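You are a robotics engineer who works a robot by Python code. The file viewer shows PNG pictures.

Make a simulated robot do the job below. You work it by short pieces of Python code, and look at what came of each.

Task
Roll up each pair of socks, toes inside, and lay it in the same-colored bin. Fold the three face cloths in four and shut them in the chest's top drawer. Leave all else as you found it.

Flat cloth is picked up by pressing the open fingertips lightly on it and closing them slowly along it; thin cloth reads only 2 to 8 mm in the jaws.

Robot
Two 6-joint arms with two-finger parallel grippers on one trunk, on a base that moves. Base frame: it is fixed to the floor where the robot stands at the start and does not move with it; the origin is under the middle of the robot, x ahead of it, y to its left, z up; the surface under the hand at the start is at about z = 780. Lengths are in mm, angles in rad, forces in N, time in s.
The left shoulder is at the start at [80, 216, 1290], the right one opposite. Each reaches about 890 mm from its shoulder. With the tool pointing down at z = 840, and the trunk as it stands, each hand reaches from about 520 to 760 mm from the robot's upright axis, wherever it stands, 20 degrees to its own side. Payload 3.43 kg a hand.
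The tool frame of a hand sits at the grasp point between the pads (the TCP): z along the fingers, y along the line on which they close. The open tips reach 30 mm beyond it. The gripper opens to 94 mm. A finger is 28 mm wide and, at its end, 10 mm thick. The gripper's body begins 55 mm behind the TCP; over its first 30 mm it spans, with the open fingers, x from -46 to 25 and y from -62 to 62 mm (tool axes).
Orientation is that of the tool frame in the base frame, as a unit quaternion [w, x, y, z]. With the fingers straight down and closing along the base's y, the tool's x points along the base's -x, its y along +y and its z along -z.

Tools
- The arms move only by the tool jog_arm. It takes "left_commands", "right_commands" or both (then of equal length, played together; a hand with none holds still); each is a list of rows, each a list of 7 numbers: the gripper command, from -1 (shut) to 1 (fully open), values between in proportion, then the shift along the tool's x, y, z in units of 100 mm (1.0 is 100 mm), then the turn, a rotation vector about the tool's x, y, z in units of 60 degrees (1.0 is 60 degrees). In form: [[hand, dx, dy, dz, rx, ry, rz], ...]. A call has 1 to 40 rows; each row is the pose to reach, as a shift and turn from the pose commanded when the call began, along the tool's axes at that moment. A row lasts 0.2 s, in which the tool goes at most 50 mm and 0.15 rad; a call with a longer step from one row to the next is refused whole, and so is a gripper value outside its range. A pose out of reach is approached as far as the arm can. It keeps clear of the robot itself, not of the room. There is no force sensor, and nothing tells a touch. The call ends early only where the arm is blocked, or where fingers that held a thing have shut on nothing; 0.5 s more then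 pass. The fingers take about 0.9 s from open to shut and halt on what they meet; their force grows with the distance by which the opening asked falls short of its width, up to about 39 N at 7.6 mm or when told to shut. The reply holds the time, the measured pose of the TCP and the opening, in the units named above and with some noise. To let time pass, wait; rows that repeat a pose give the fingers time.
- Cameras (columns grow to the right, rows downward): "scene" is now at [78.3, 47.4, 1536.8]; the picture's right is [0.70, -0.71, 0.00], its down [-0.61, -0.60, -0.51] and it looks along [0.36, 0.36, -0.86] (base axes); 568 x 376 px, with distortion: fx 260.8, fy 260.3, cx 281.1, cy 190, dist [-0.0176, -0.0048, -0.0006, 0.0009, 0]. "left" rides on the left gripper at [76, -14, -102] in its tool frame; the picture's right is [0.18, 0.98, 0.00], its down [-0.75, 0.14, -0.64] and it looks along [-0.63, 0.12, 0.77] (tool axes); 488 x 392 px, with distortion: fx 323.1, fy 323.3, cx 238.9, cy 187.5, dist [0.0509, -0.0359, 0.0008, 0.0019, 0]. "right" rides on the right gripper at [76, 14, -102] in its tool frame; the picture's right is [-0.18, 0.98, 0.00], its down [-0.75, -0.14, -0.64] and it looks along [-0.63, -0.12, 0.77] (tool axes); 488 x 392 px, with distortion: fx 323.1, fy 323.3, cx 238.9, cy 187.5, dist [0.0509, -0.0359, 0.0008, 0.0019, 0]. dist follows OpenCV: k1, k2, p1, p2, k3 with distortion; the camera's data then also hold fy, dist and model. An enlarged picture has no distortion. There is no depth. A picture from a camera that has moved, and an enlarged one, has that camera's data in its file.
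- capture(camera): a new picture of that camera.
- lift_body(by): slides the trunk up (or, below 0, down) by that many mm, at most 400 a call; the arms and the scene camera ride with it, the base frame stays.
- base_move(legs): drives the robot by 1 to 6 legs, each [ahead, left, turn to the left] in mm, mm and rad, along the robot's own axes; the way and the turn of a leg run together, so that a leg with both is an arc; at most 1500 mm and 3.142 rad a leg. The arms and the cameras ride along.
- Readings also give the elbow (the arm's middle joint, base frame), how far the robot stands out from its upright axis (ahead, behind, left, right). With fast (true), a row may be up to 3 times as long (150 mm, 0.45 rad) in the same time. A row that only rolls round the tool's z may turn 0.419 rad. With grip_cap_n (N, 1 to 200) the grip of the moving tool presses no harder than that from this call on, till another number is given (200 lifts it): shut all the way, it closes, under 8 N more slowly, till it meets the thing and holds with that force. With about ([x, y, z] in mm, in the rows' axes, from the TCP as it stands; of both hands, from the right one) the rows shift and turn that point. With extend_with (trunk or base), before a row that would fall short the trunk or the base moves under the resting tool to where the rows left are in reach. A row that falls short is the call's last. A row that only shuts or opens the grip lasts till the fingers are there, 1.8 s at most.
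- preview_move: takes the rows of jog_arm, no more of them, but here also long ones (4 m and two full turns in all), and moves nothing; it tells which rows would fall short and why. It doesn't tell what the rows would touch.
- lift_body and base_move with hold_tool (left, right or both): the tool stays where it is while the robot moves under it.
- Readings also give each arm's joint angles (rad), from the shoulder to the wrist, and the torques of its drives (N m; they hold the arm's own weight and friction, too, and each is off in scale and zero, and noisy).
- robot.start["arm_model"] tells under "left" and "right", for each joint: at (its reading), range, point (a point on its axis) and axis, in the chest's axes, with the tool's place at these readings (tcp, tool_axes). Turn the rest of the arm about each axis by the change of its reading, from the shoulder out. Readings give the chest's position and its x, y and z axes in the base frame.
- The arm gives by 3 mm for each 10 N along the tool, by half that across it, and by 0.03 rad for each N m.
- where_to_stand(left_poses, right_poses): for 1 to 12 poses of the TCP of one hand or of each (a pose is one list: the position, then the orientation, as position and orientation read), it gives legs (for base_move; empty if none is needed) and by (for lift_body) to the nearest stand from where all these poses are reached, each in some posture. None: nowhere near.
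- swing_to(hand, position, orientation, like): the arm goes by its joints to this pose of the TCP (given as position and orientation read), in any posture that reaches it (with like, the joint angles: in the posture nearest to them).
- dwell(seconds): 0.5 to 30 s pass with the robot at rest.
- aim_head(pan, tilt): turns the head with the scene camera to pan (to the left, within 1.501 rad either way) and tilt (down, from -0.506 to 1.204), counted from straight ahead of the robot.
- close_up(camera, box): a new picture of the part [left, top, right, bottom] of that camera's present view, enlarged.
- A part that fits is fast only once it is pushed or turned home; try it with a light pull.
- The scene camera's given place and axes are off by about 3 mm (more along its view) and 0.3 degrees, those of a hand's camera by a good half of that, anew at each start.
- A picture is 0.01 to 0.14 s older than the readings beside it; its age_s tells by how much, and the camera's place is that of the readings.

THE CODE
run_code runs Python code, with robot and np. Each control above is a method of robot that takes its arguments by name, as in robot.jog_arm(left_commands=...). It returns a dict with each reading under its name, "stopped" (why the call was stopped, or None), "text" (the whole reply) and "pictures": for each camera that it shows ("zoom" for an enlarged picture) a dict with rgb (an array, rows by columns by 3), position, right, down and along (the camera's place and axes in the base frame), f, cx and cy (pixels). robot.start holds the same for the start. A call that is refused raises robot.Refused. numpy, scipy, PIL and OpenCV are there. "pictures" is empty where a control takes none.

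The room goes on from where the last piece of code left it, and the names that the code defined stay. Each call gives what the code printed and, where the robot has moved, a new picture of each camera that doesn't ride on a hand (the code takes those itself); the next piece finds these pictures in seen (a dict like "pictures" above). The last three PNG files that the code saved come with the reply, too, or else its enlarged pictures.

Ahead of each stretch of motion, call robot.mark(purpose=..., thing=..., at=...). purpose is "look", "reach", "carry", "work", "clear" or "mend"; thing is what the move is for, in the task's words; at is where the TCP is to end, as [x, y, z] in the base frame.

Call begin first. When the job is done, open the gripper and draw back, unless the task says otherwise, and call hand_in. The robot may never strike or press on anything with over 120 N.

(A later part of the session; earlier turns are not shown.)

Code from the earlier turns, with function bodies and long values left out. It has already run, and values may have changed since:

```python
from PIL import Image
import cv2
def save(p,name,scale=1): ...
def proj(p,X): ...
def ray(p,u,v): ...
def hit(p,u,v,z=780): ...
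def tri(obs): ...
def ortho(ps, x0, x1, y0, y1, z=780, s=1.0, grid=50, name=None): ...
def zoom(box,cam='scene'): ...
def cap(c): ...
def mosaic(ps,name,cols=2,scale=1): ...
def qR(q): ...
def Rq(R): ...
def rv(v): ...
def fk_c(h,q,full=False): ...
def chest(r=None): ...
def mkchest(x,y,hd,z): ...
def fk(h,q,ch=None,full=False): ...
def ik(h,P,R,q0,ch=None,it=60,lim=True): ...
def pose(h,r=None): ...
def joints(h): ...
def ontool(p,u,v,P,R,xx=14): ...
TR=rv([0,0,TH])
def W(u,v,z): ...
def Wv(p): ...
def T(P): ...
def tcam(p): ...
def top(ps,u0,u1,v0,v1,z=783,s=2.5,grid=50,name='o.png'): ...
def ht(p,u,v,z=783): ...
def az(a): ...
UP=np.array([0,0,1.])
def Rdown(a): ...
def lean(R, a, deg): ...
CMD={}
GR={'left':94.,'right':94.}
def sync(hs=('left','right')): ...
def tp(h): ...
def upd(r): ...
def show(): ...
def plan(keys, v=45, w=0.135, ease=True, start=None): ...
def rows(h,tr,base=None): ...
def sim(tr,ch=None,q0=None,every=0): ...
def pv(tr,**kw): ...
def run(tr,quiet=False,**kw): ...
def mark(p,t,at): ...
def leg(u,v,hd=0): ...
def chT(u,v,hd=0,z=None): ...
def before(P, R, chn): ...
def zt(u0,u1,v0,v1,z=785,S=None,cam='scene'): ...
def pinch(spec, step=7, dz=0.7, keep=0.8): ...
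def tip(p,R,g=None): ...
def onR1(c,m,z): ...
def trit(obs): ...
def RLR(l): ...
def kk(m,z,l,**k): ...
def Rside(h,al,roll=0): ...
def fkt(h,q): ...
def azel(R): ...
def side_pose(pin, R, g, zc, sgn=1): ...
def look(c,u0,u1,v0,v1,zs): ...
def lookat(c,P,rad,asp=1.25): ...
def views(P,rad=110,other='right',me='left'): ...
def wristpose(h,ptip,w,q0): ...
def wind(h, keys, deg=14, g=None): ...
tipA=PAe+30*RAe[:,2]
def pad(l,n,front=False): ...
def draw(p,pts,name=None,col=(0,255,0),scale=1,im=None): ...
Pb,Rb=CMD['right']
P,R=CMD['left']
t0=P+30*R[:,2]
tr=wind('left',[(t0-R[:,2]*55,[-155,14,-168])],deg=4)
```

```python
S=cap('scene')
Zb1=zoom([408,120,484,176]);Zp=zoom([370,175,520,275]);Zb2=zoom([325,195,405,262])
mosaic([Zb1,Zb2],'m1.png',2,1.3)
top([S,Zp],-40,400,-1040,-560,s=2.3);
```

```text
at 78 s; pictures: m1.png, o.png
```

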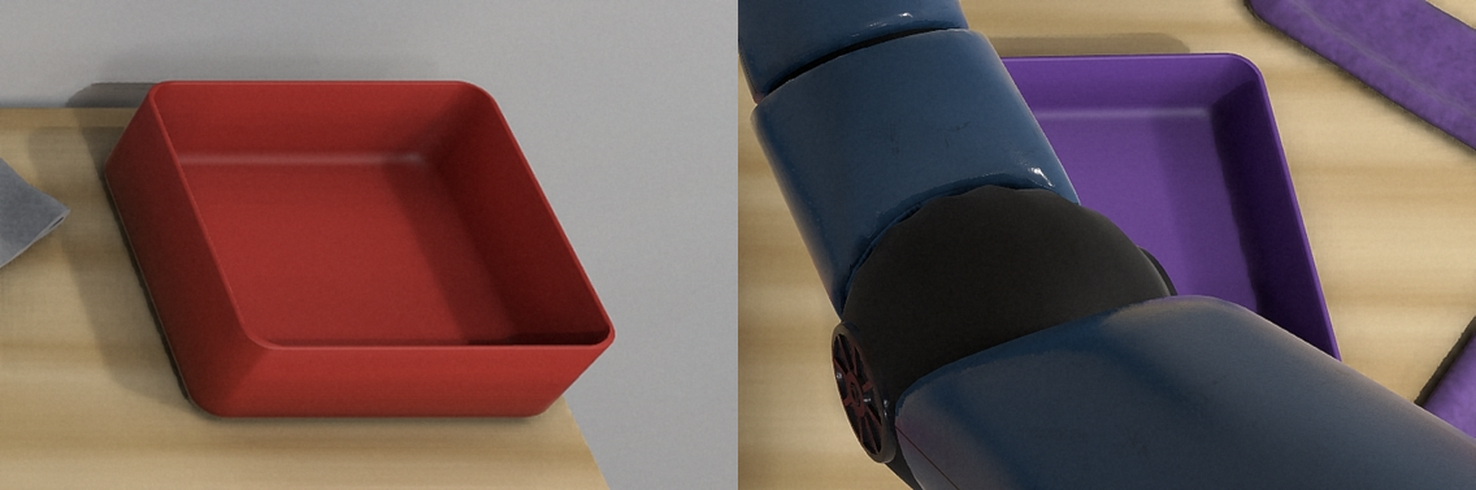

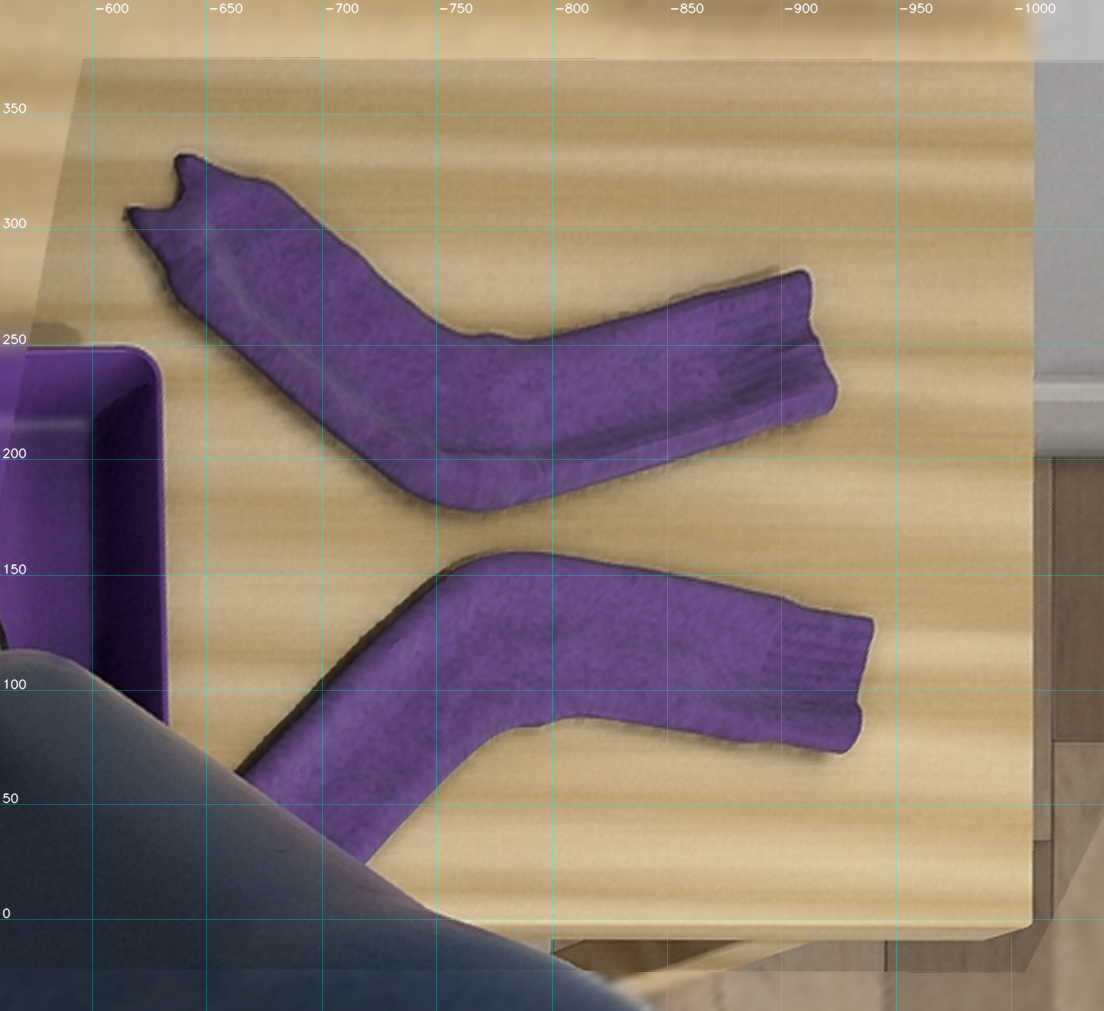

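```python
f=lambda x,y,z:ht(Zb1,x/1.3,y/1.3,z)
print('base front',f(380,416,780),'base left',f(145,285,780))
for z in(830,835,840,845):print(z,'front',f(430,347,z),'left',f(196,215,z),'right',f(555,215,z),'far',f(320,82,z))
print('table far',f(40,107,780))
```

```text
base front [ 412.7 -921.9  780. ] base left [ 493.7 -835.1  780. ]
830 front [ 413.4 -917.6  830. ] left [ 493.5 -836.4  830. ] right [  492.9 -1005.4   830. ] far [ 580.7 -924.2  830. ]
835 front [ 409.3 -913.3  835. ] left [ 488.9 -832.7  835. ] right [  488.3 -1000.5   835. ] far [ 575.6 -919.9  835. ]
840 front [ 405.2 -909.   840. ] left [ 484.3 -828.9  840. ] right [ 483.7 -995.7  840. ] far [ 570.5 -915.6  840. ]
845 front [ 401.1 -904.7  845. ] left [ 479.7 -825.1  845. ] right [ 479.1 -990.8  845. ] far [ 565.3 -911.2  845. ]
table far [ 614.6 -816.3  780. ]
at 78 s; pictures: none, as the robot has not moved
```

```python
ch2=chT(-290,-740,0,1270)
Rh=lean(Rdown(-90),0,28);Ph=tip([497,-945,868],Rh)[0]
Pn,Rn=before(Ph,Rh,ch2);print(Pn)
tl=wind('left',[([195,-190,945],[-110,-3,-150]),([200,-110,975],[-45,-22,-120]),([200,-50,995],[0,-55,-95])],deg=16,g=54)
trR=plan([{'right':([320,-350,965],lean(Rdown(-50),-10,10),0)},{'right':(Pn,Rn,0),'n':7}],v=22,w=.1)
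n=max(len(tl['left']),len(trR['right']))
tr={'left':pad(tl['left'],n),'right':pad(trR['right'],n)}
q=sim(tr,every=4);pv(tr,fast=True)
st={'right':(Ph,Rh,0)}
t2=plan([{'right':tip([505,-945,830],lean(Rdown(-90),0,28))},{'right':tip([535,-945,795],lean(Rdown(-90),0,36))}],start=st)
sim(t2,ch2,q,every=1);
```

```text
[ 440.8 -447.5  994.8]
wind 18 rows; az,el [(-30.0, 11.0), (-21.0, 3.0), (-11.0, 3.0), (-4.0, 7.0), (-1.0, 15.0), (-1.0, 25.0)] end q [ -3. -15.   0. 130.   0. -55. -95.]
left 0 [ 171.6 -240.4  927.9] [ -24.  -13.    0.  102. -150.   12. -166.] 0.0 elbow [-290.4   -7.4 1008.9]
left 4 [ 166.5 -175.9  948.1] [ -22.  -18.    0.  104. -107.   -4. -148.] 0.0 elbow [-320.9    2.4 1014.1]
left 8 [ 169.2 -128.6  969.8] [ -20.  -20.    0.  111.  -63.  -16. -129.] 0.0 elbow [-332.3    4.8 1016.7]
left 12 [171.1 -88.7 990.2] [ -15.  -19.    0.  121.  -29.  -31. -112.] 0.0 elbow [-333.8   -2.6 1016.5]
left 16 [ 173.6  -52.7 1008.1] [ -5. -15.   0. 129.  -3. -52. -97.] 0.0 elbow [-311.4  -20.3 1011.4]
left 18 rows; worst 0.0 min [ -24.  -20.    0.  102. -150.  -55. -166.] max [ -3. -13.   0. 130.   0.  12. -95.] end [ -3. -15.   0. 130.   0. -55. -95.] elbow zmin 1009
right 0 [ 286.2 -317.1  916.8] [ -15.   34.    0.   68.   -0. -101. -134.] 0.0 elbow [ -26.1 -397.4 1091.2]
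right 4 [ 324.2 -353.8  967.3] [ -11.   35.    0.   75.   -3. -100. -118.] 0.0 elbow [ -18.7 -409.9 1094.9]
right 8 [ 378.9 -399.8  987.8] [  -6.   38.    0.   72.   -1.  -90. -103.] 0.0 elbow [  -0.5 -432.4 1108.4]
right 12 [ 440.8 -447.5  994.8] [ -1.  44.   0.  59.  -0. -76. -89.] 0.0 elbow [  27.2 -452.2 1137. ]
right 16 [ 440.8 -447.5  994.8] [ -1.  44.   0.  59.  -0. -76. -89.] 0.0 elbow [  27.2 -452.2 1137. ]
right 18 rows; worst 0.0 min [ -15.   34.    0.   59.   -3. -102. -134.] max [ -1.  44.   0.  75.  -0. -76. -89.] end [ -1.  44.   0.  59.  -0. -76. -89.] elbow zmin 1091
every row is in reach
right 0 [ 484.1 -945.   881.4] [ -1.  44.   0.  57.  -1. -73. -89.] 0.0 elbow [  69.3 -950.7 1036.5]
right 1 [ 491.1 -945.   855.9] [ -1.  46.   0.  50.  -1. -67. -89.] 0.0 elbow [  74.9 -950.7 1043.3]
right 2 [ 506.3 -945.   831.2] [ -1.  46.   0.  43.  -1. -55. -89.] 0.0 elbow [  76.8 -950.6 1045.8]
right 3 [ 517.4 -945.   819.3] [ -1.  48.   0.  35.  -1. -48. -89.] 0.0 elbow [  85.5 -950.5 1057.3]
right 4 rows; worst 0.0 min [ -1.  44.   0.  35.  -1. -73. -89.] max [ -1.  48.   0.  57.  -1. -48. -89.] end [ -1.  48.   0.  35.  -1. -48. -89.] elbow zmin 1036
at 78 s; pictures: scene
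```

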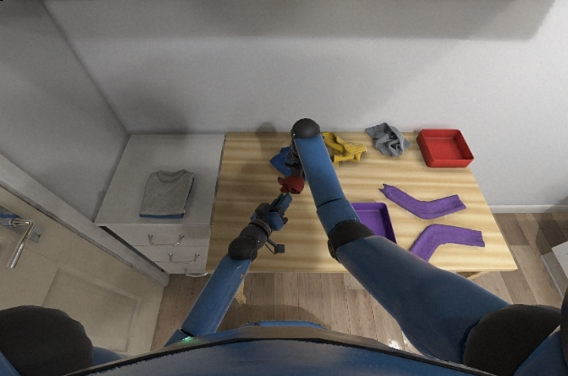

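```python
trR=plan([{'right':([320,-350,965],lean(Rdown(-50),-10,10),0),'n':6},{'right':(Pn,Rn,0),'n':11}],v=22,w=.1)
n=max(len(tl['left']),len(trR['right']))
tr={'left':pad(tl['left'],n),'right':pad(trR['right'],n)}
mark('carry','roll of red socks',[517,-945,819])
run(tr,fast=True)
def ride(fn):
    c0,C0=chest();r=upd(fn());c1_,C1=chest()
    for h in CMD:
        P,R=CMD[h];M=C1@C0.T
        CMD[h]=(T(M@(Wv(P)-c0)+c1_),TR.T@M@TR@R)
    if r['stopped']:print('STOPPED',r['text']);sync()
    return r
ride(lambda:robot.base_move(legs=[leg(-290,-740)]))
ride(lambda:robot.lift_body(by=-100));show()
V=views([500,-920,830],130)
```

```text
t 82.5 stopped None chest [-331.4 -240.7 1370.4] hd -0.1
  left [ 173.8  -47.8 1010.2] err [-0.3  0.7  0.3] [ 0.  -0.2 -0. ] open 54.2 q [ -3. -15.   0. 130.   0. -55. -95.] tau [-0.56, 3.93, -0.06, 8.06, -0.12, 0.98, 0.09]
  right [ 440.5 -446.9  994.8] err [-0.2  0.7 -0. ] [-0.  -0.2  0.3] open 10.9 q [ -1.  44.   0.  60.  -1. -76. -89.] tau [-0.14, 16.97, -0.21, 11.02, -0.11, 0.49, 0.08]
t 87.7 stopped None chest [-287.8 -748.  1270.2] hd 0.6
  left [ 215.2 -550.   910.5] err [-0.3  0.1  0.6] [ 0.1 -0.1  0.1] open 54.2 q [ -3. -15.   0. 130.  -0. -55. -95.] tau [-0.17, 4.05, 0.01, 7.89, -0.04, 1.15, 0.06]
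  right [ 486.7 -944.8  896.1] err [-0.1  1.2  1.3] [-0.  -0.2  0.3] open 10.9 q [ -1.  44.   0.  60.  -1. -76. -89.] tau [0.01, 16.96, -0.14, 10.32, -0.05, 0.54, 0.07]
at 88 s; pictures: scene, m1.png
```

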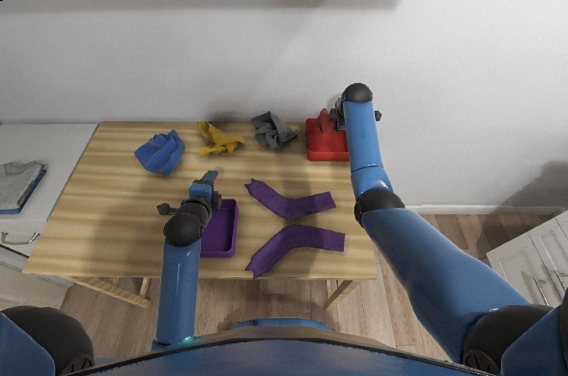

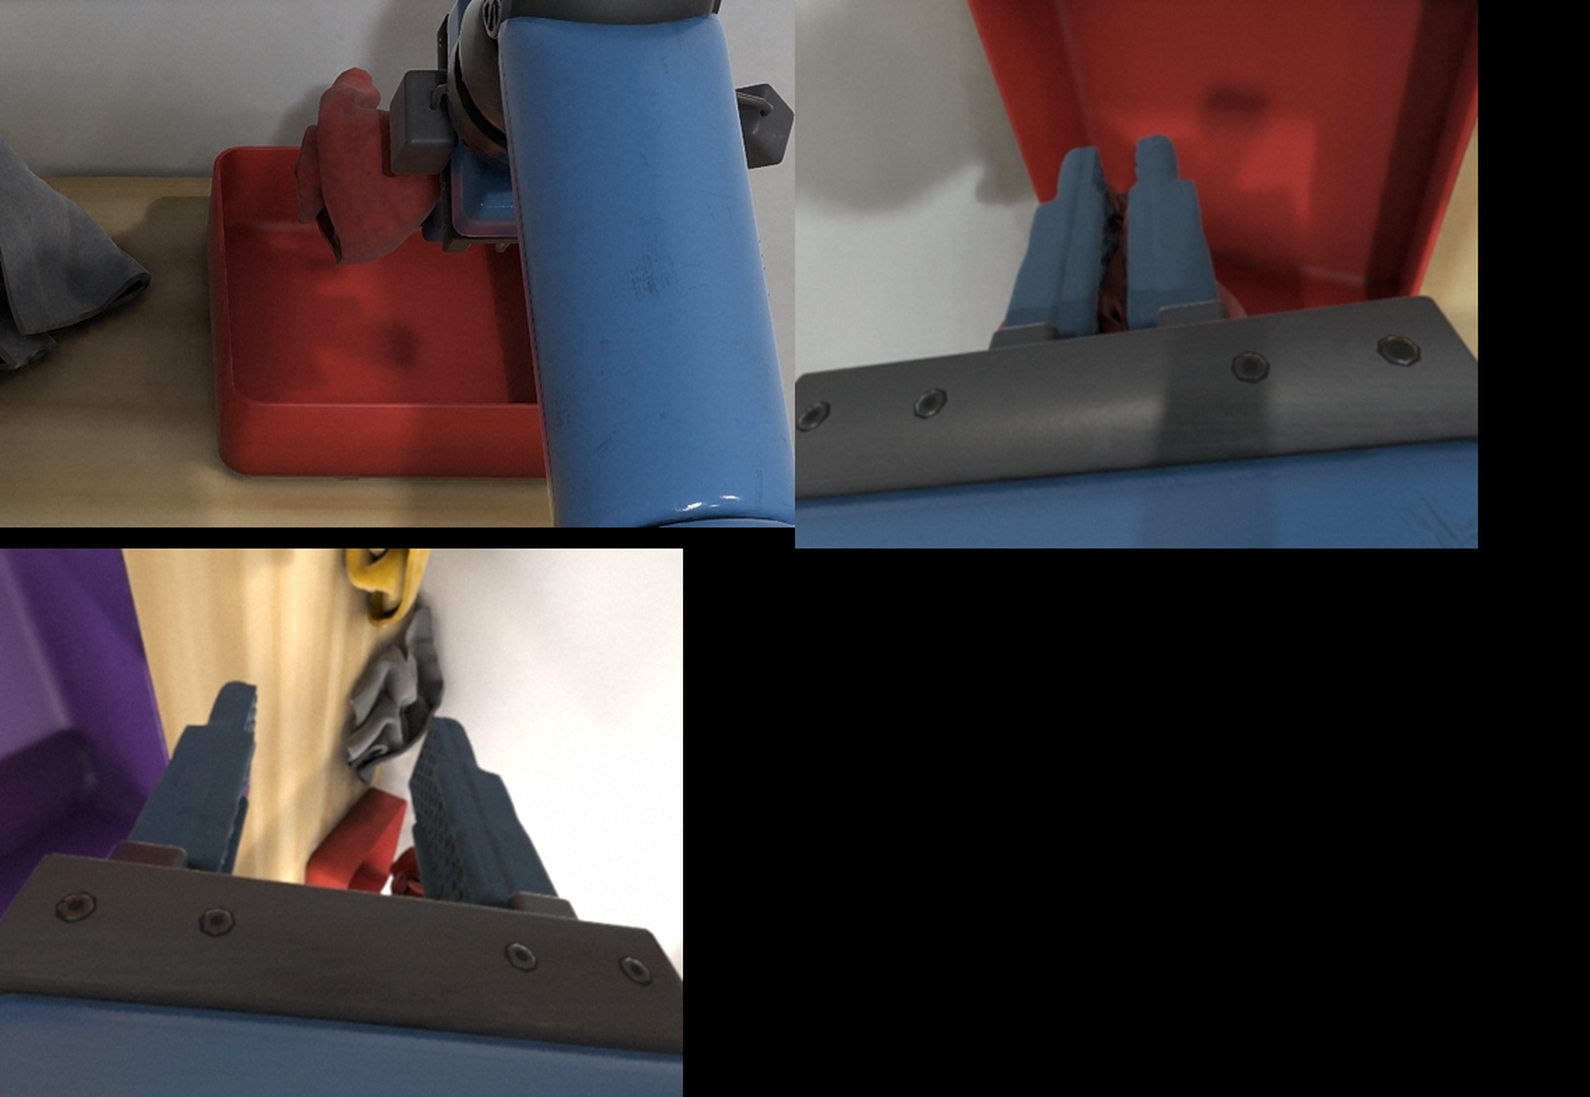

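```python
f=lambda x,y,z:ht(V[0],x/1.4,y/1.4,z)
print('base front',f(380,475,780),'rim front',f(380,404,831),'far',f(270,147,831),'left',f(224,280,831),'table far',f(160,177,780))
g=lambda x,y,z:ht(V[1],(x-795)/1.4,y/1.4,z)
print('far rim',g(1000,90,831),g(1035,190,831),'near rim',g(1465,140,831),g(1425,280,831))
keys=[{'right':tip([508,-948,835],lean(Rdown(-90),0,28))},{'right':tip([530,-948,805],lean(Rdown(-90),0,33))},{'right':tip([543,-948,795],lean(Rdown(-90),0,36)),'n':1.5}]
tr=plan(keys,v=18);sim(tr);pv(tr);
```

```text
base front [ 411.7 -911.9  780. ] rim front [ 411.5 -904.3  831. ] far [ 579.3 -864.3  831. ] left [ 488.1 -837.1  831. ] table far [ 612.8 -813.4  780. ]
far rim [ 585.7 -959.7  831. ] [ 586.2 -907.2  831. ] near rim [ 409.9 -948.2  831. ] [ 408.6 -893.2  831. ]
right 7 rows; worst 0.0 min [ -1.  44.   0.  32.  -1. -74. -89.] max [ -1.  50.   0.  58.  -1. -46. -88.] end [ -1.  50.   0.  32.  -1. -46. -88.] elbow zmin 1037
every row is in reach
at 91 s; pictures: scene
```

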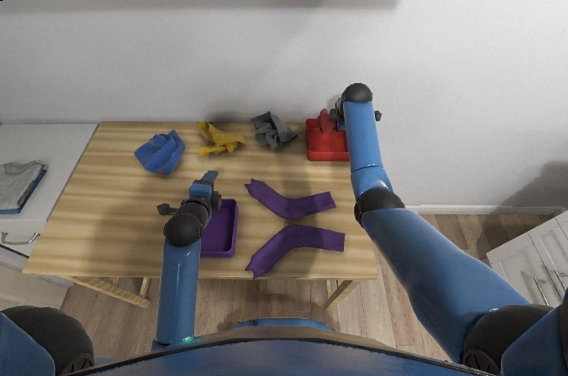

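```python
Rf=lean(Rdown(-90),0,36)
keys=[{'right':tip([505,-950,838],lean(Rdown(-90),0,28))},{'right':tip([525,-950,806],lean(Rdown(-90),0,33))},{'right':tip([537,-950,796],Rf),'n':1.5}]
run(plan(keys,v=18))
V=views([500,-920,810],100)
```

```text
t 96.7 stopped None chest [-287.5 -748.1 1270.2] hd 0.6
  left [ 215.2 -550.   909.7] err [-0.3  0.1 -0.2] [ 0.  -0.1  0.1] open 54.2 q [ -3. -15.   0. 130.  -0. -55. -95.] tau [-0.08, 4.44, -0.01, 8.2, -0.08, 1.08, 0.05]
  right [ 519.1 -948.5  820.7] err [-0.3  1.5  0.4] [-0.3 -0.3  0.4] open 10.9 q [ -1.  47.   0.  38.  -1. -49. -89.] tau [0.14, 17.66, -0.1, 10.92, -0.06, 0.55, 0.07]
at 97 s; pictures: scene, m1.png
```

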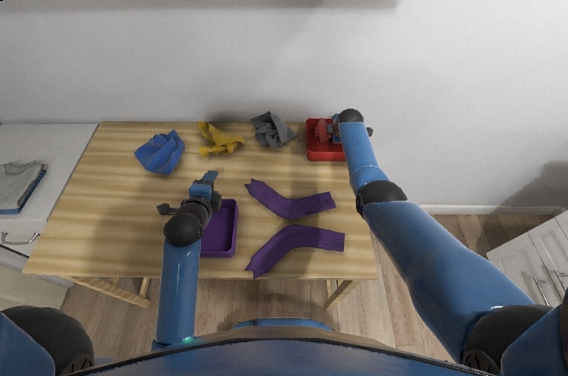

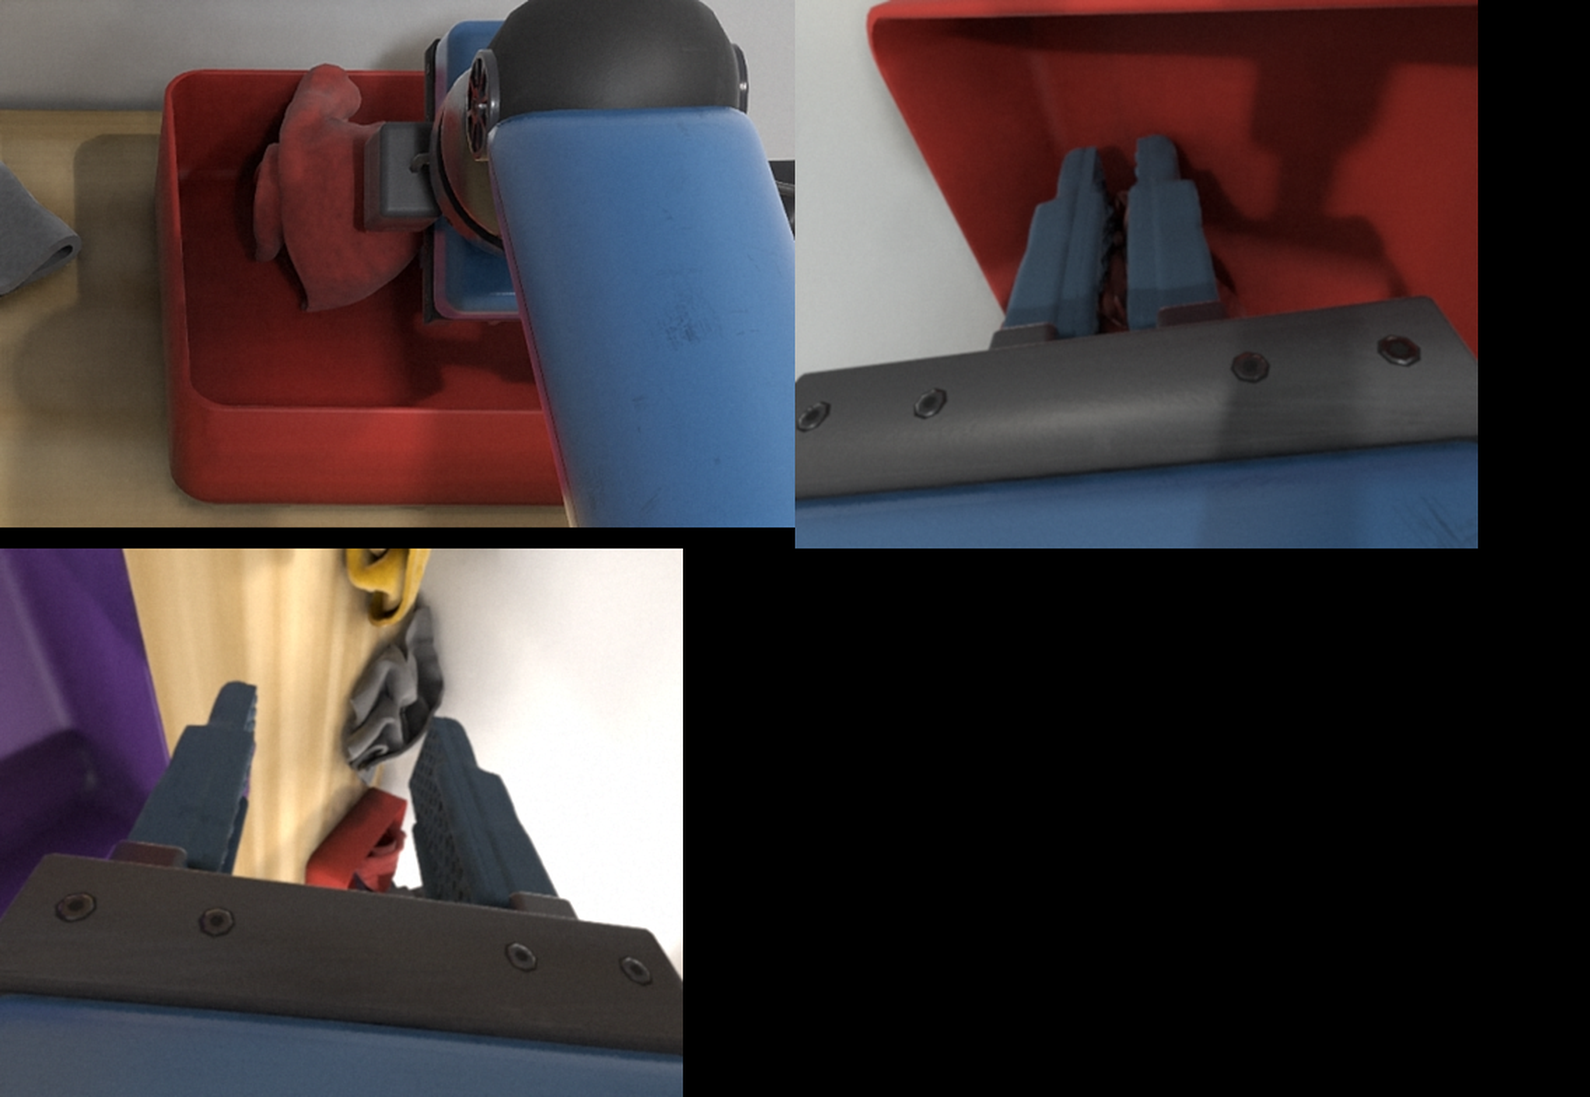

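```python
P,R=CMD['right'];yu=R[:,1]*np.sign(R[2,1])
mark('clear','roll of red socks',[400,-970,930])
keys=[{'right':(P+yu*11,R,36),'n':3.5},{'right':(P+yu*11+[0,-20,1],R,36),'n':2},{'right':(P+yu*11+[0,-22,0]-R[:,2]*55+UP*10,R,40),'n':2},{'right':([420,-965,925],lean(Rdown(-90),0,30),50)}]
tr=plan(keys,v=40);sim(tr);run(tr,grip_cap_n=200)
a=lookat('scene',[510,-910,810],90);b=cap('right');mosaic([a,b],'m1.png',2,1.4)
```

```text
right 11 rows; worst 0.0 min [ -1.  33.   0.  33.  -1. -88. -91.] max [  1.  50.   0.  86.   1. -47. -88.] end [  1.  33.   0.  86.   0. -88. -90.] elbow zmin 985
t 100.3 stopped None chest [-287.8 -748.  1270.2] hd 0.6
  left [ 215.  -549.9  909.8] err [-0.5  0.2 -0.1] [ 0.  -0.1  0.1] open 54.2 q [ -3. -15.   0. 130.  -0. -55. -95.] tau [-0.13, 4.38, -0.04, 8.27, -0.08, 1.07, 0.05]
  right [ 419.9 -963.5  925.4] err [-0.1  1.5  0.4] [-0.3 -0.3  0.5] open 51.1 q [  1.  32.   0.  86.   0. -88. -91.] tau [0.07, 14.99, -0.19, 9.44, -0.04, 0.5, 0.06]
at 100 s; pictures: scene, m1.png
```

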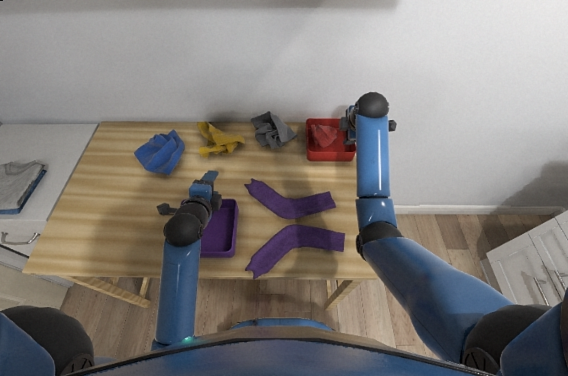

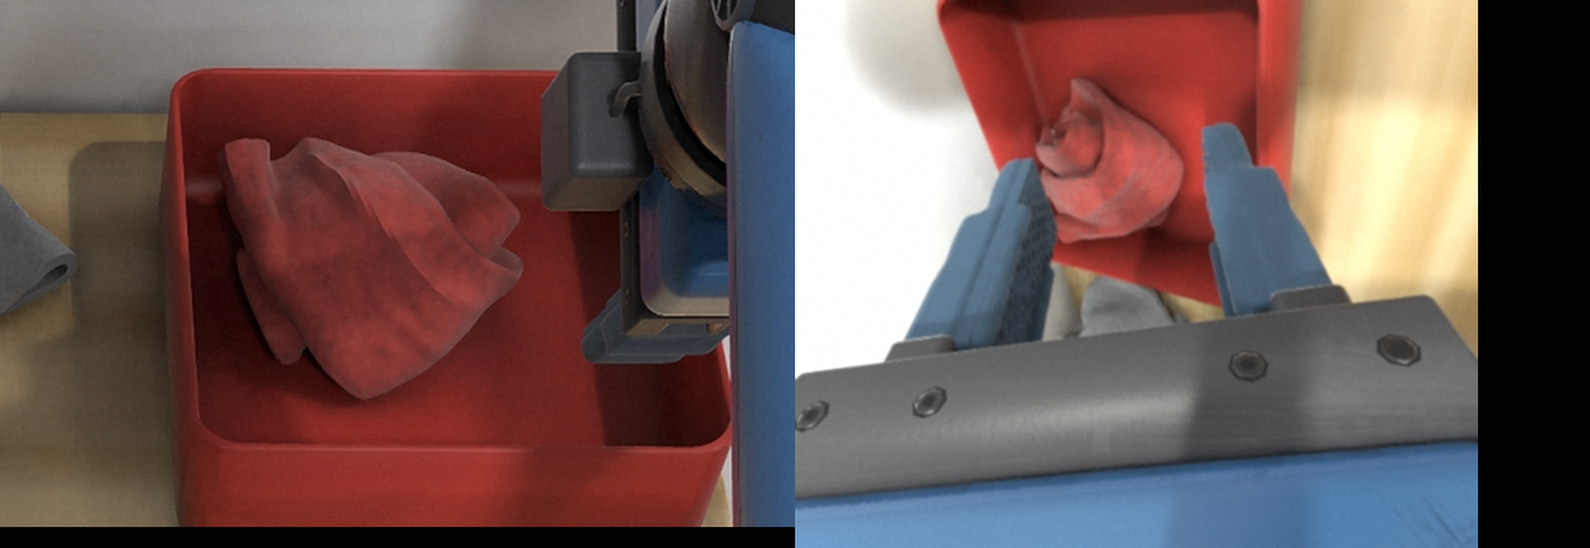

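```python
a=lookat('scene',[520,-905,805],55);b=lookat('right',[520,-905,805],55);c=lookat('left',[520,-905,815],80)
mosaic([a,b,c],'m1.png',2,1.4);Vr=(a,b,c)
top([a],430,600,-990,-820,z=810,s=4,grid=20);
```

```text
at 100 s; pictures: m1.png, o.png
```

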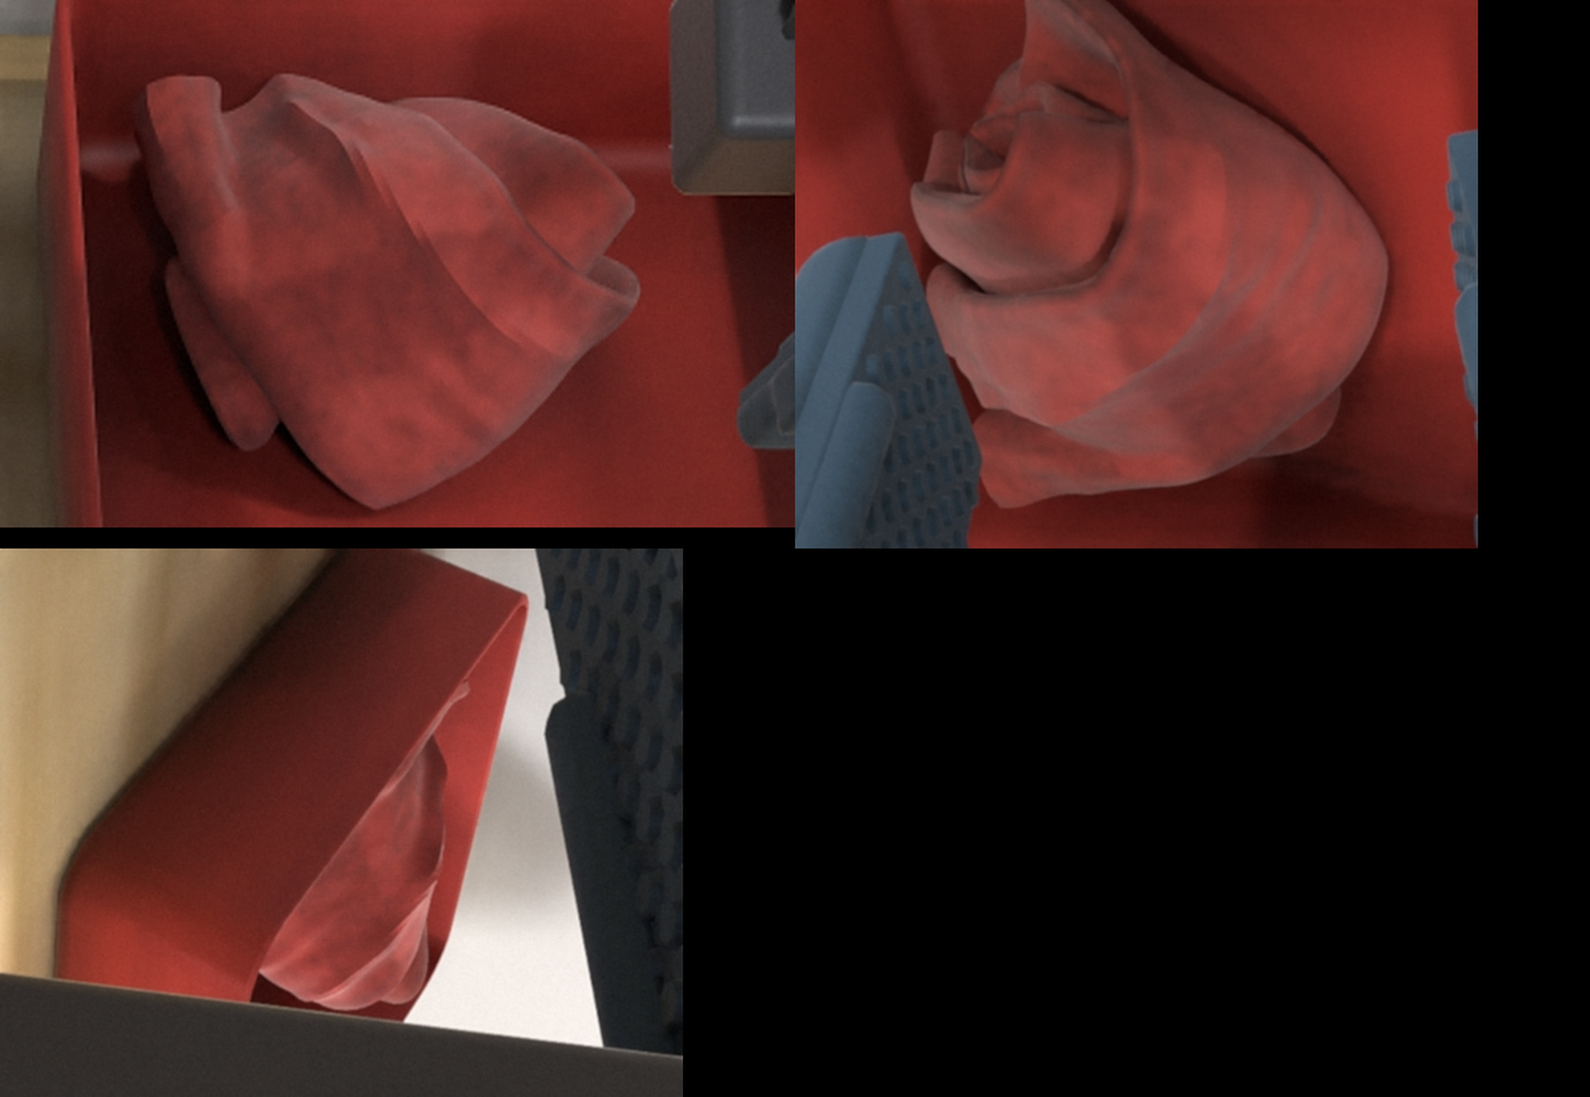

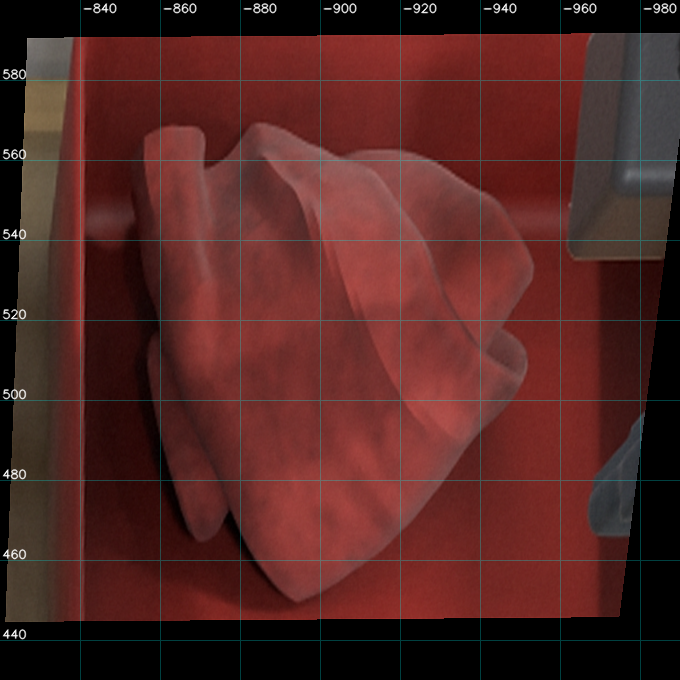

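```python
S=cap('scene');Zp=zt(-40,370,-960,-590,S=S)
top([S,Zp],-50,380,-980,-570,s=2.5);
for l in(50,42):
  for dz in(0,-60):
    a=lean(Rdown(108),18,l);b=lean(Rdown(-72),18,l)
    tr=plan([{'left':tip([120,-690,880+dz],a),'right':tip([190,-890,880+dz],b)},{'left':tip([40,-712,798+dz],a),'right':tip([108,-912,798+dz],b)}])
    sim(tr,every=100);pv(tr)
```

```text
left 0 [ 209.7 -565.4  909.8] [ -8. -15.   0. 130.  -6. -56. -88.] 0.0 elbow [-267.1 -524.6  910.7]
left 11 rows; worst 0.0 min [-72. -17.   0. 120. -51. -98. -88.] max [ -8. -11.   0. 132.  -6. -56. -10.] end [-72. -17.   0. 120. -51. -98. -10.] elbow zmin 907
right 0 [ 398.5 -954.7  924.9] [ -0.  29.   0.  92.   1. -89. -90.] 0.0 elbow [  -0.4 -960.9  969.7]
right 11 rows; worst 0.0 min [  -5.  -35.    0.   92.    1.  -90. -116.] max [  2.  29.   0. 137.  20. -50. -90.] end [   2.  -35.    0.  131.   20.  -50. -116.] elbow zmin 906
left hand would fall short: row 9, 10, 11 (row 9: the arm would meet the robot's body; short by 3.0 mm and 0.0 rad; no clear posture reaches the last pose from here; it does with the base -100.0 mm ahead and 0.0 to the left; it does with the tool turned by [-0.262, 0.454, 0.0] rad about the base axes; with extend_with the robot looks for a place from which the rows are in reach)
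left 0 [ 209.6 -566.7  909.3] [ -8. -15.   0. 130.  -7. -56. -87.] 0.0 elbow [-267.  -524.2  910.7]
left 10 rows; worst 0.0 min [-72. -17.   0. 109. -50. -91. -87.] max [ -8. -14.   0. 131.  -7. -56.  -2.] end [-72. -17.   0. 109. -50. -91.  -2.] elbow zmin 909
right 0 [ 396.9 -953.6  923.4] [ -0.  28.   0.  92.   1. -89. -91.] 0.0 elbow [  -2.6 -960.5  968.2]
right 10 rows; worst 0.0 min [  -5.  -34.    0.   92.    1.  -89. -122.] max [  2.  28.   0. 127.  24. -40. -91.] end [   2.  -34.    0.  120.   24.  -40. -122.] elbow zmin 906
left hand would fall short: row 9, 10 (row 9: the arm would meet the robot's body; short by 41.0 mm and 0.0 rad; no clear posture reaches the last pose from here; it does with the base -100.0 mm ahead and 0.0 to the left; it does with the tool turned by [-0.262, 0.454, 0.0] rad about the base axes; with extend_with the robot looks for a place from which the rows are in reach)
left 0 [ 209.9 -565.3  909.8] [ -8. -15.   0. 130.  -6. -57. -88.] 0.0 elbow [-265.2 -524.9  910.4]
left 11 rows; worst 0.0 min [ -67.  -16.    0.  124.  -42. -102.  -88.] max [ -8.  -8.   0. 132.  -6. -57. -16.] end [-67. -16.   0. 124. -42. -99. -16.] elbow zmin 906
right 0 [ 398.7 -954.6  924.9] [ -0.  29.   0.  92.   0. -90. -91.] 0.0 elbow [   1.5 -960.7  970.9]
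right 11 rows; worst 0.0 min [  -6.  -31.    0.   92.    0.  -92. -109.] max [ -0.  29.   0. 137.  13. -62. -91.] end [  -0.  -31.    0.  133.   13.  -62. -109.] elbow zmin 907
left hand would fall short: row 10, 11 (row 10: the arm would meet the robot's body; short by 11.0 mm and 0.0 rad; no clear posture reaches the last pose from here; it does with the base -100.0 mm ahead and 0.0 to the left; it does with the tool turned by [-0.122, 0.227, 0.0] rad about the base axes; with extend_with the robot looks for a place from which the rows are in reach)
left 0 [ 209.8 -566.7  909.3] [ -8. -15.   0. 130.  -7. -57. -87.] 0.0 elbow [-264.8 -524.6  910.4]
left 10 rows; worst 0.0 min [-67. -17.   0. 113. -42. -92. -87.] max [ -8. -11.   0. 131.  -7. -57.  -9.] end [-67. -17.   0. 113. -42. -91.  -9.] elbow zmin 908
right 0 [ 397.1 -953.5  923.6] [ -0.  29.   0.  92.   0. -90. -91.] 0.0 elbow [  -0.5 -960.4  969.6]
right 10 rows; worst 0.0 min [  -6.  -31.    0.   92.    0.  -91. -112.] max [ -0.  29.   0. 128.  15. -52. -91.] end [  -0.  -31.    0.  123.   15.  -52. -112.] elbow zmin 907
left hand would fall short: row 9, 10 (row 9: the arm would meet the robot's body; short by 7.0 mm and 0.0 rad; no clear posture reaches the last pose from here; it does with the base -100.0 mm ahead and 0.0 to the left; it does with the tool turned by [-0.122, 0.227, 0.0] rad about the base axes; with extend_with the robot looks for a place from which the rows are in reach)
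at 100 s; pictures: scene, o.png
```

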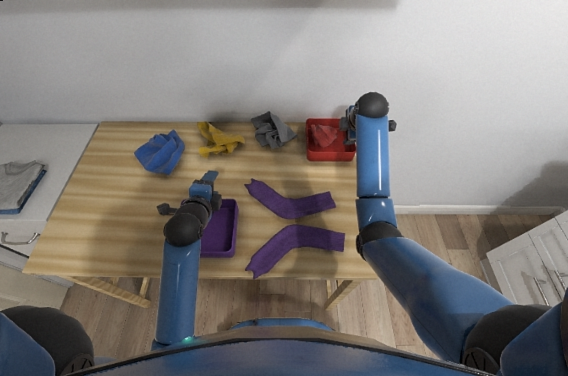

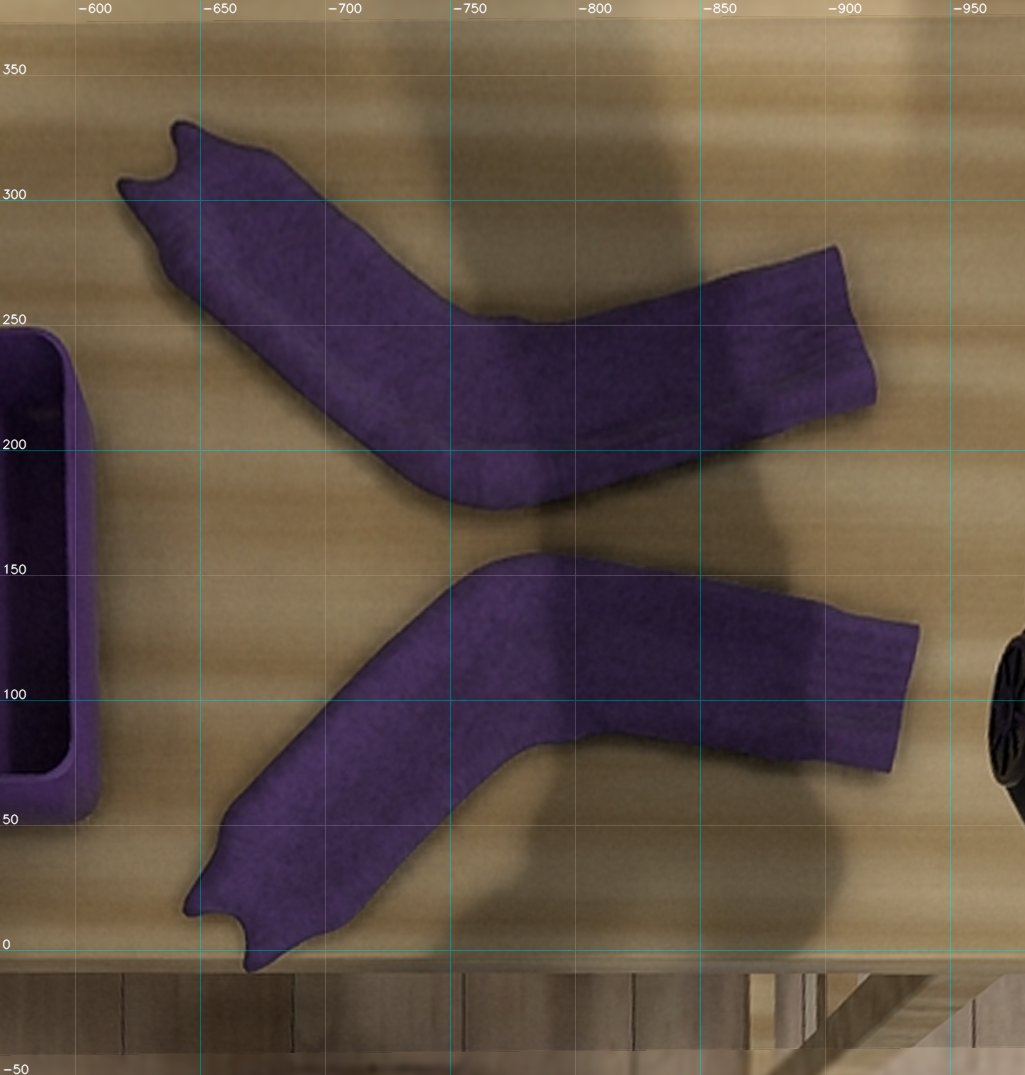

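```python
a=lean(Rdown(108),18,50);b=lean(Rdown(-72),18,50)
off=np.array([65,42,-50])
tr=plan([{'left':tip(off+[120,-690,880],a),'right':tip(off+[190,-890,880],b)},{'left':tip(off+[38,-708,798],a),'right':tip(off+[105,-912,798],b)}])
sim(tr);pv(tr)
st={'left':(np.array([316,-668,850.]),Rdown(79),50),'right':(np.array([270,-886,850.]),Rdown(-101),50)}
t2=plan([{'left':([318,-668,810],None,None),'right':([272,-886,810],None,None)}],start=st)
sim(t2,chT(-353,-790,0,1320));
```

```text
left 10 rows; worst 0.0 min [-54. -19.   0. 113. -48. -79. -88.] max [ -7. -11.   0. 130.  -6. -56. -15.] end [-54. -19.   0. 113. -48. -78. -15.] elbow zmin 907
right 10 rows; worst 0.0 min [ -12.  -23.    0.   91.    0.  -88. -101.] max [ -1.  29.   0. 119.   9. -43. -90.] end [ -10.  -23.    0.  116.    9.  -43. -101.] elbow zmin 906
every row is in reach
left 1 rows; worst 0.0 min [ -9.  47.   0.  34.   0. -81. -92.] max [ -9.  47.   0.  34.   0. -81. -92.] end [ -9.  47.   0.  34.   0. -81. -92.] elbow zmin 1100
right 1 rows; worst 0.0 min [-12.  35.   0.  56.   0. -91. -67.] max [-12.  35.   0.  56.   0. -91. -67.] end [-12.  35.   0.  56.   0. -91. -67.] elbow zmin 1046
at 100 s; pictures: scene
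```

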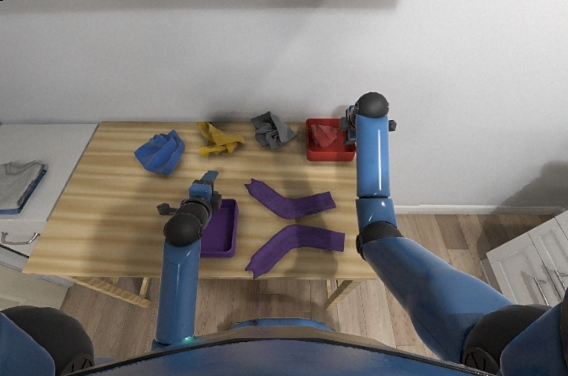

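```python
mark('reach','far purple sock',[276,-892,832])
ride(lambda:robot.lift_body(by=50));ride(lambda:robot.base_move(legs=[leg(-353,-790)]))
pL=np.array([318,-673,0.]);pR=np.array([276,-892,0.])
tr=plan([{'left':([290,-660,875],lean(Rdown(81),-10,12),48),'right':([290,-915,880],lean(Rdown(-98),-5,8),48)},
         {'left':(pL+UP*830,Rdown(79.3),46),'right':(pR+UP*830,Rdown(-100.7),48),'n':2}])
sim(tr);run(tr)
PL=cap('left');PR=cap('right')
mosaic([PL,PR],'m1.png',2,1.5)
def foot(h,im,u1,v1,s):
    P,R=CMD[h];g=GR[h]
    for sg in(-1,1):
        q=[P+R@np.array([x,sg*y,30]) for x,y in[(-14,g/2),(14,g/2),(14,g/2+10),(-14,g/2+10)]]
        cv2.polylines(im,[np.array([[(v1-p[1])*s,(u1-p[0])*s] for p in q],np.int32)],True,(0,255,0),1)
def handtop(h,p,name,z=784,rad=80,s=4):
    P=CMD[h][0]+30*CMD[h][1][:,2];u,v=np.round(P[:2]/10)*10
    top([p],u-rad,u+rad,v-rad,v+rad,z=z,s=s,grid=20,name=name)
    im=np.array(Image.open(name));foot(h,im,u+rad,v+rad,s);save(im,name);return im
a=handtop('left',PL,'o1.png');b=handtop('right',PR,'o2.png');mosaic([a,b],'o.png');mosaic([PL,PR],'m1.png',2,1.5)
import os;os.remove('o1.png');os.remove('o2.png')
```

```text
left 10 rows; worst 0.0 min [-10. -11.   0.  40.  -2. -94. -94.] max [ -4.  46.   0. 128.   0. -60. -90.] end [-10.  46.   0.  40.   0. -86. -91.] elbow zmin 956
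right 10 rows; worst 0.0 min [-12.  32.   0.  59.  -3. -98. -89.] max [ -0.  36.   0.  86.  -0. -90. -68.] end [-12.  36.   0.  59.  -0. -94. -68.] elbow zmin 1032
t 106.6 stopped None chest [-351.7 -787.9 1320.1] hd 0.2
  left [ 317.5 -671.6  829.9] err [-0.5  1.4 -0.1] [-0.  -0.2  0.1] open 47.6 q [-10.  45.   0.  42.   0. -87. -91.] tau [-0.11, 20.38, 0.02, 7.32, -0.07, -0.02, 0.08]
  right [ 275.8 -891.4  829.2] err [-0.2  0.6 -0.8] [-0.5 -0.3  0.3] open 48.0 q [-12.  35.   0.  60.  -1. -94. -68.] tau [-0.04, 15.23, 0.05, 9.8, -0.08, -0.05, 0.07]
at 107 s; pictures: scene, o.png, m1.png
```

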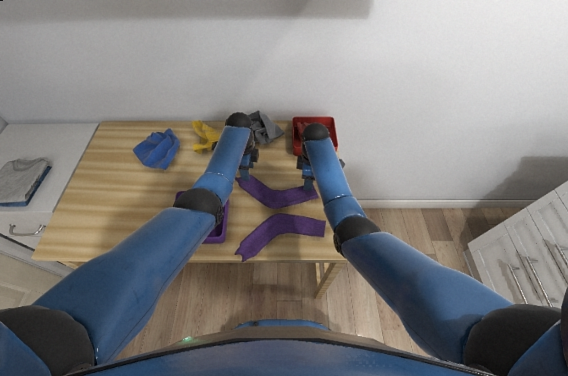

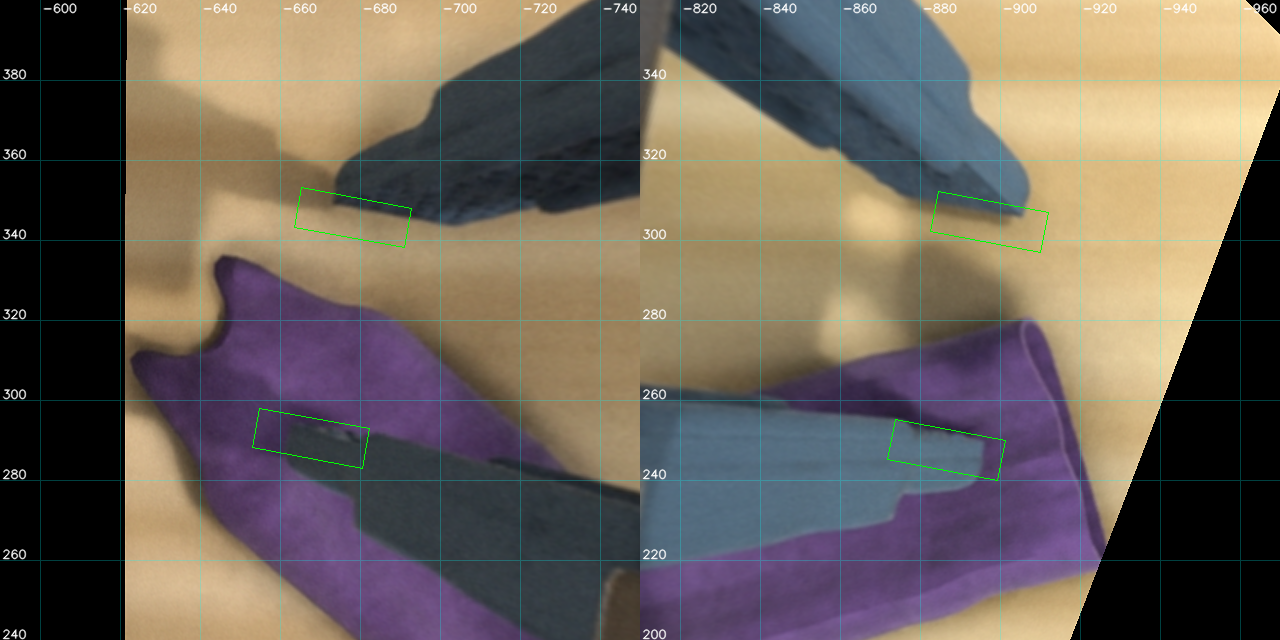

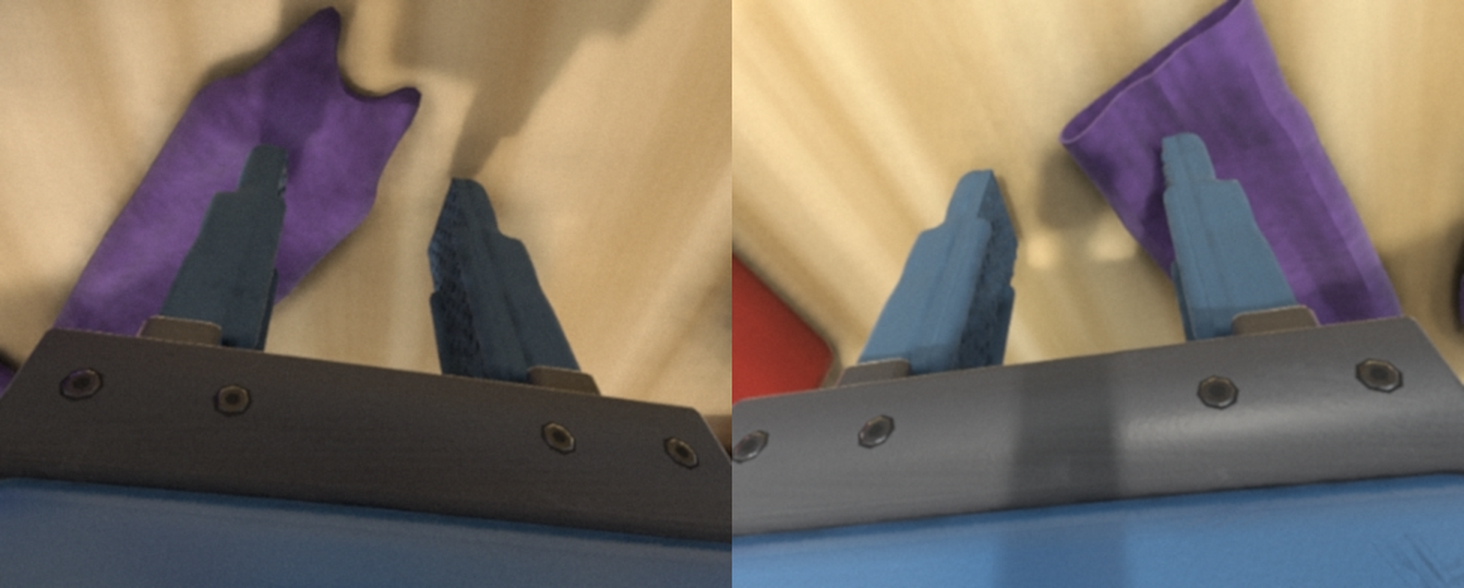

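```python
pL=np.array([318,-673,0.]);pR=np.array([270,-891,0.])
run(plan([{'left':(pL+UP*818,None,None),'right':(pR+UP*818,None,None),'n':1.5},{'left':(pL+UP*810.3,None,None),'right':(pR+UP*810.3,None,None),'n':2}]))
n_=az(-10.7)
ok=all(tp(h)[0][2]-CMD[h][0][2]>0.8 for h in CMD)
if ok: run(pinch({'left':-n_,'right':-n_},dz=.3))
PL=cap('left');PR=cap('right')
mosaic([PL,PR],'m1.png',2,1.5)
```

```text
t 107.9 stopped None chest [-353.1 -787.9 1320.3] hd 0.2
  left [ 317.6 -671.6  812.4] err [-0.4  1.4  2.1] [-0.  -0.2  0.1] open 47.6 q [-10.  47.   0.  35.   0. -82. -91.] tau [-0.28, 18.68, -0.05, 5.99, -0.01, 0.34, 0.08]
  right [ 270.3 -890.5  812.4] err [0.3 0.5 2.1] [-0.3 -0.4  0.3] open 48.0 q [-12.  34.   0.  58.  -0. -92. -68.] tau [-0.29, 12.86, -0.36, 7.31, 0.11, -0.03, 0.03]
t 110.3 stopped None chest [-352.8 -788.  1320.1] hd 0.2
  left [ 302.3 -669.   812.6] err [0.  1.1 2. ] [ 0.  -0.4  0.1] open 3.1 q [-10.  41.   0.  46.   0. -87. -91.] tau [-0.11, 16.81, -0.02, 5.66, -0.13, -0.18, 0.04]
  right [ 254.3 -888.1  812.5] err [ 0.8 -0.3  1.9] [-0.2 -0.5  0.5] open 3.1 q [-12.  31.   0.  64.  -0. -94. -67.] tau [-0.19, 11.97, -0.05, 6.97, 0.02, -0.25, 0.05]
at 110 s; pictures: scene, m1.png
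```

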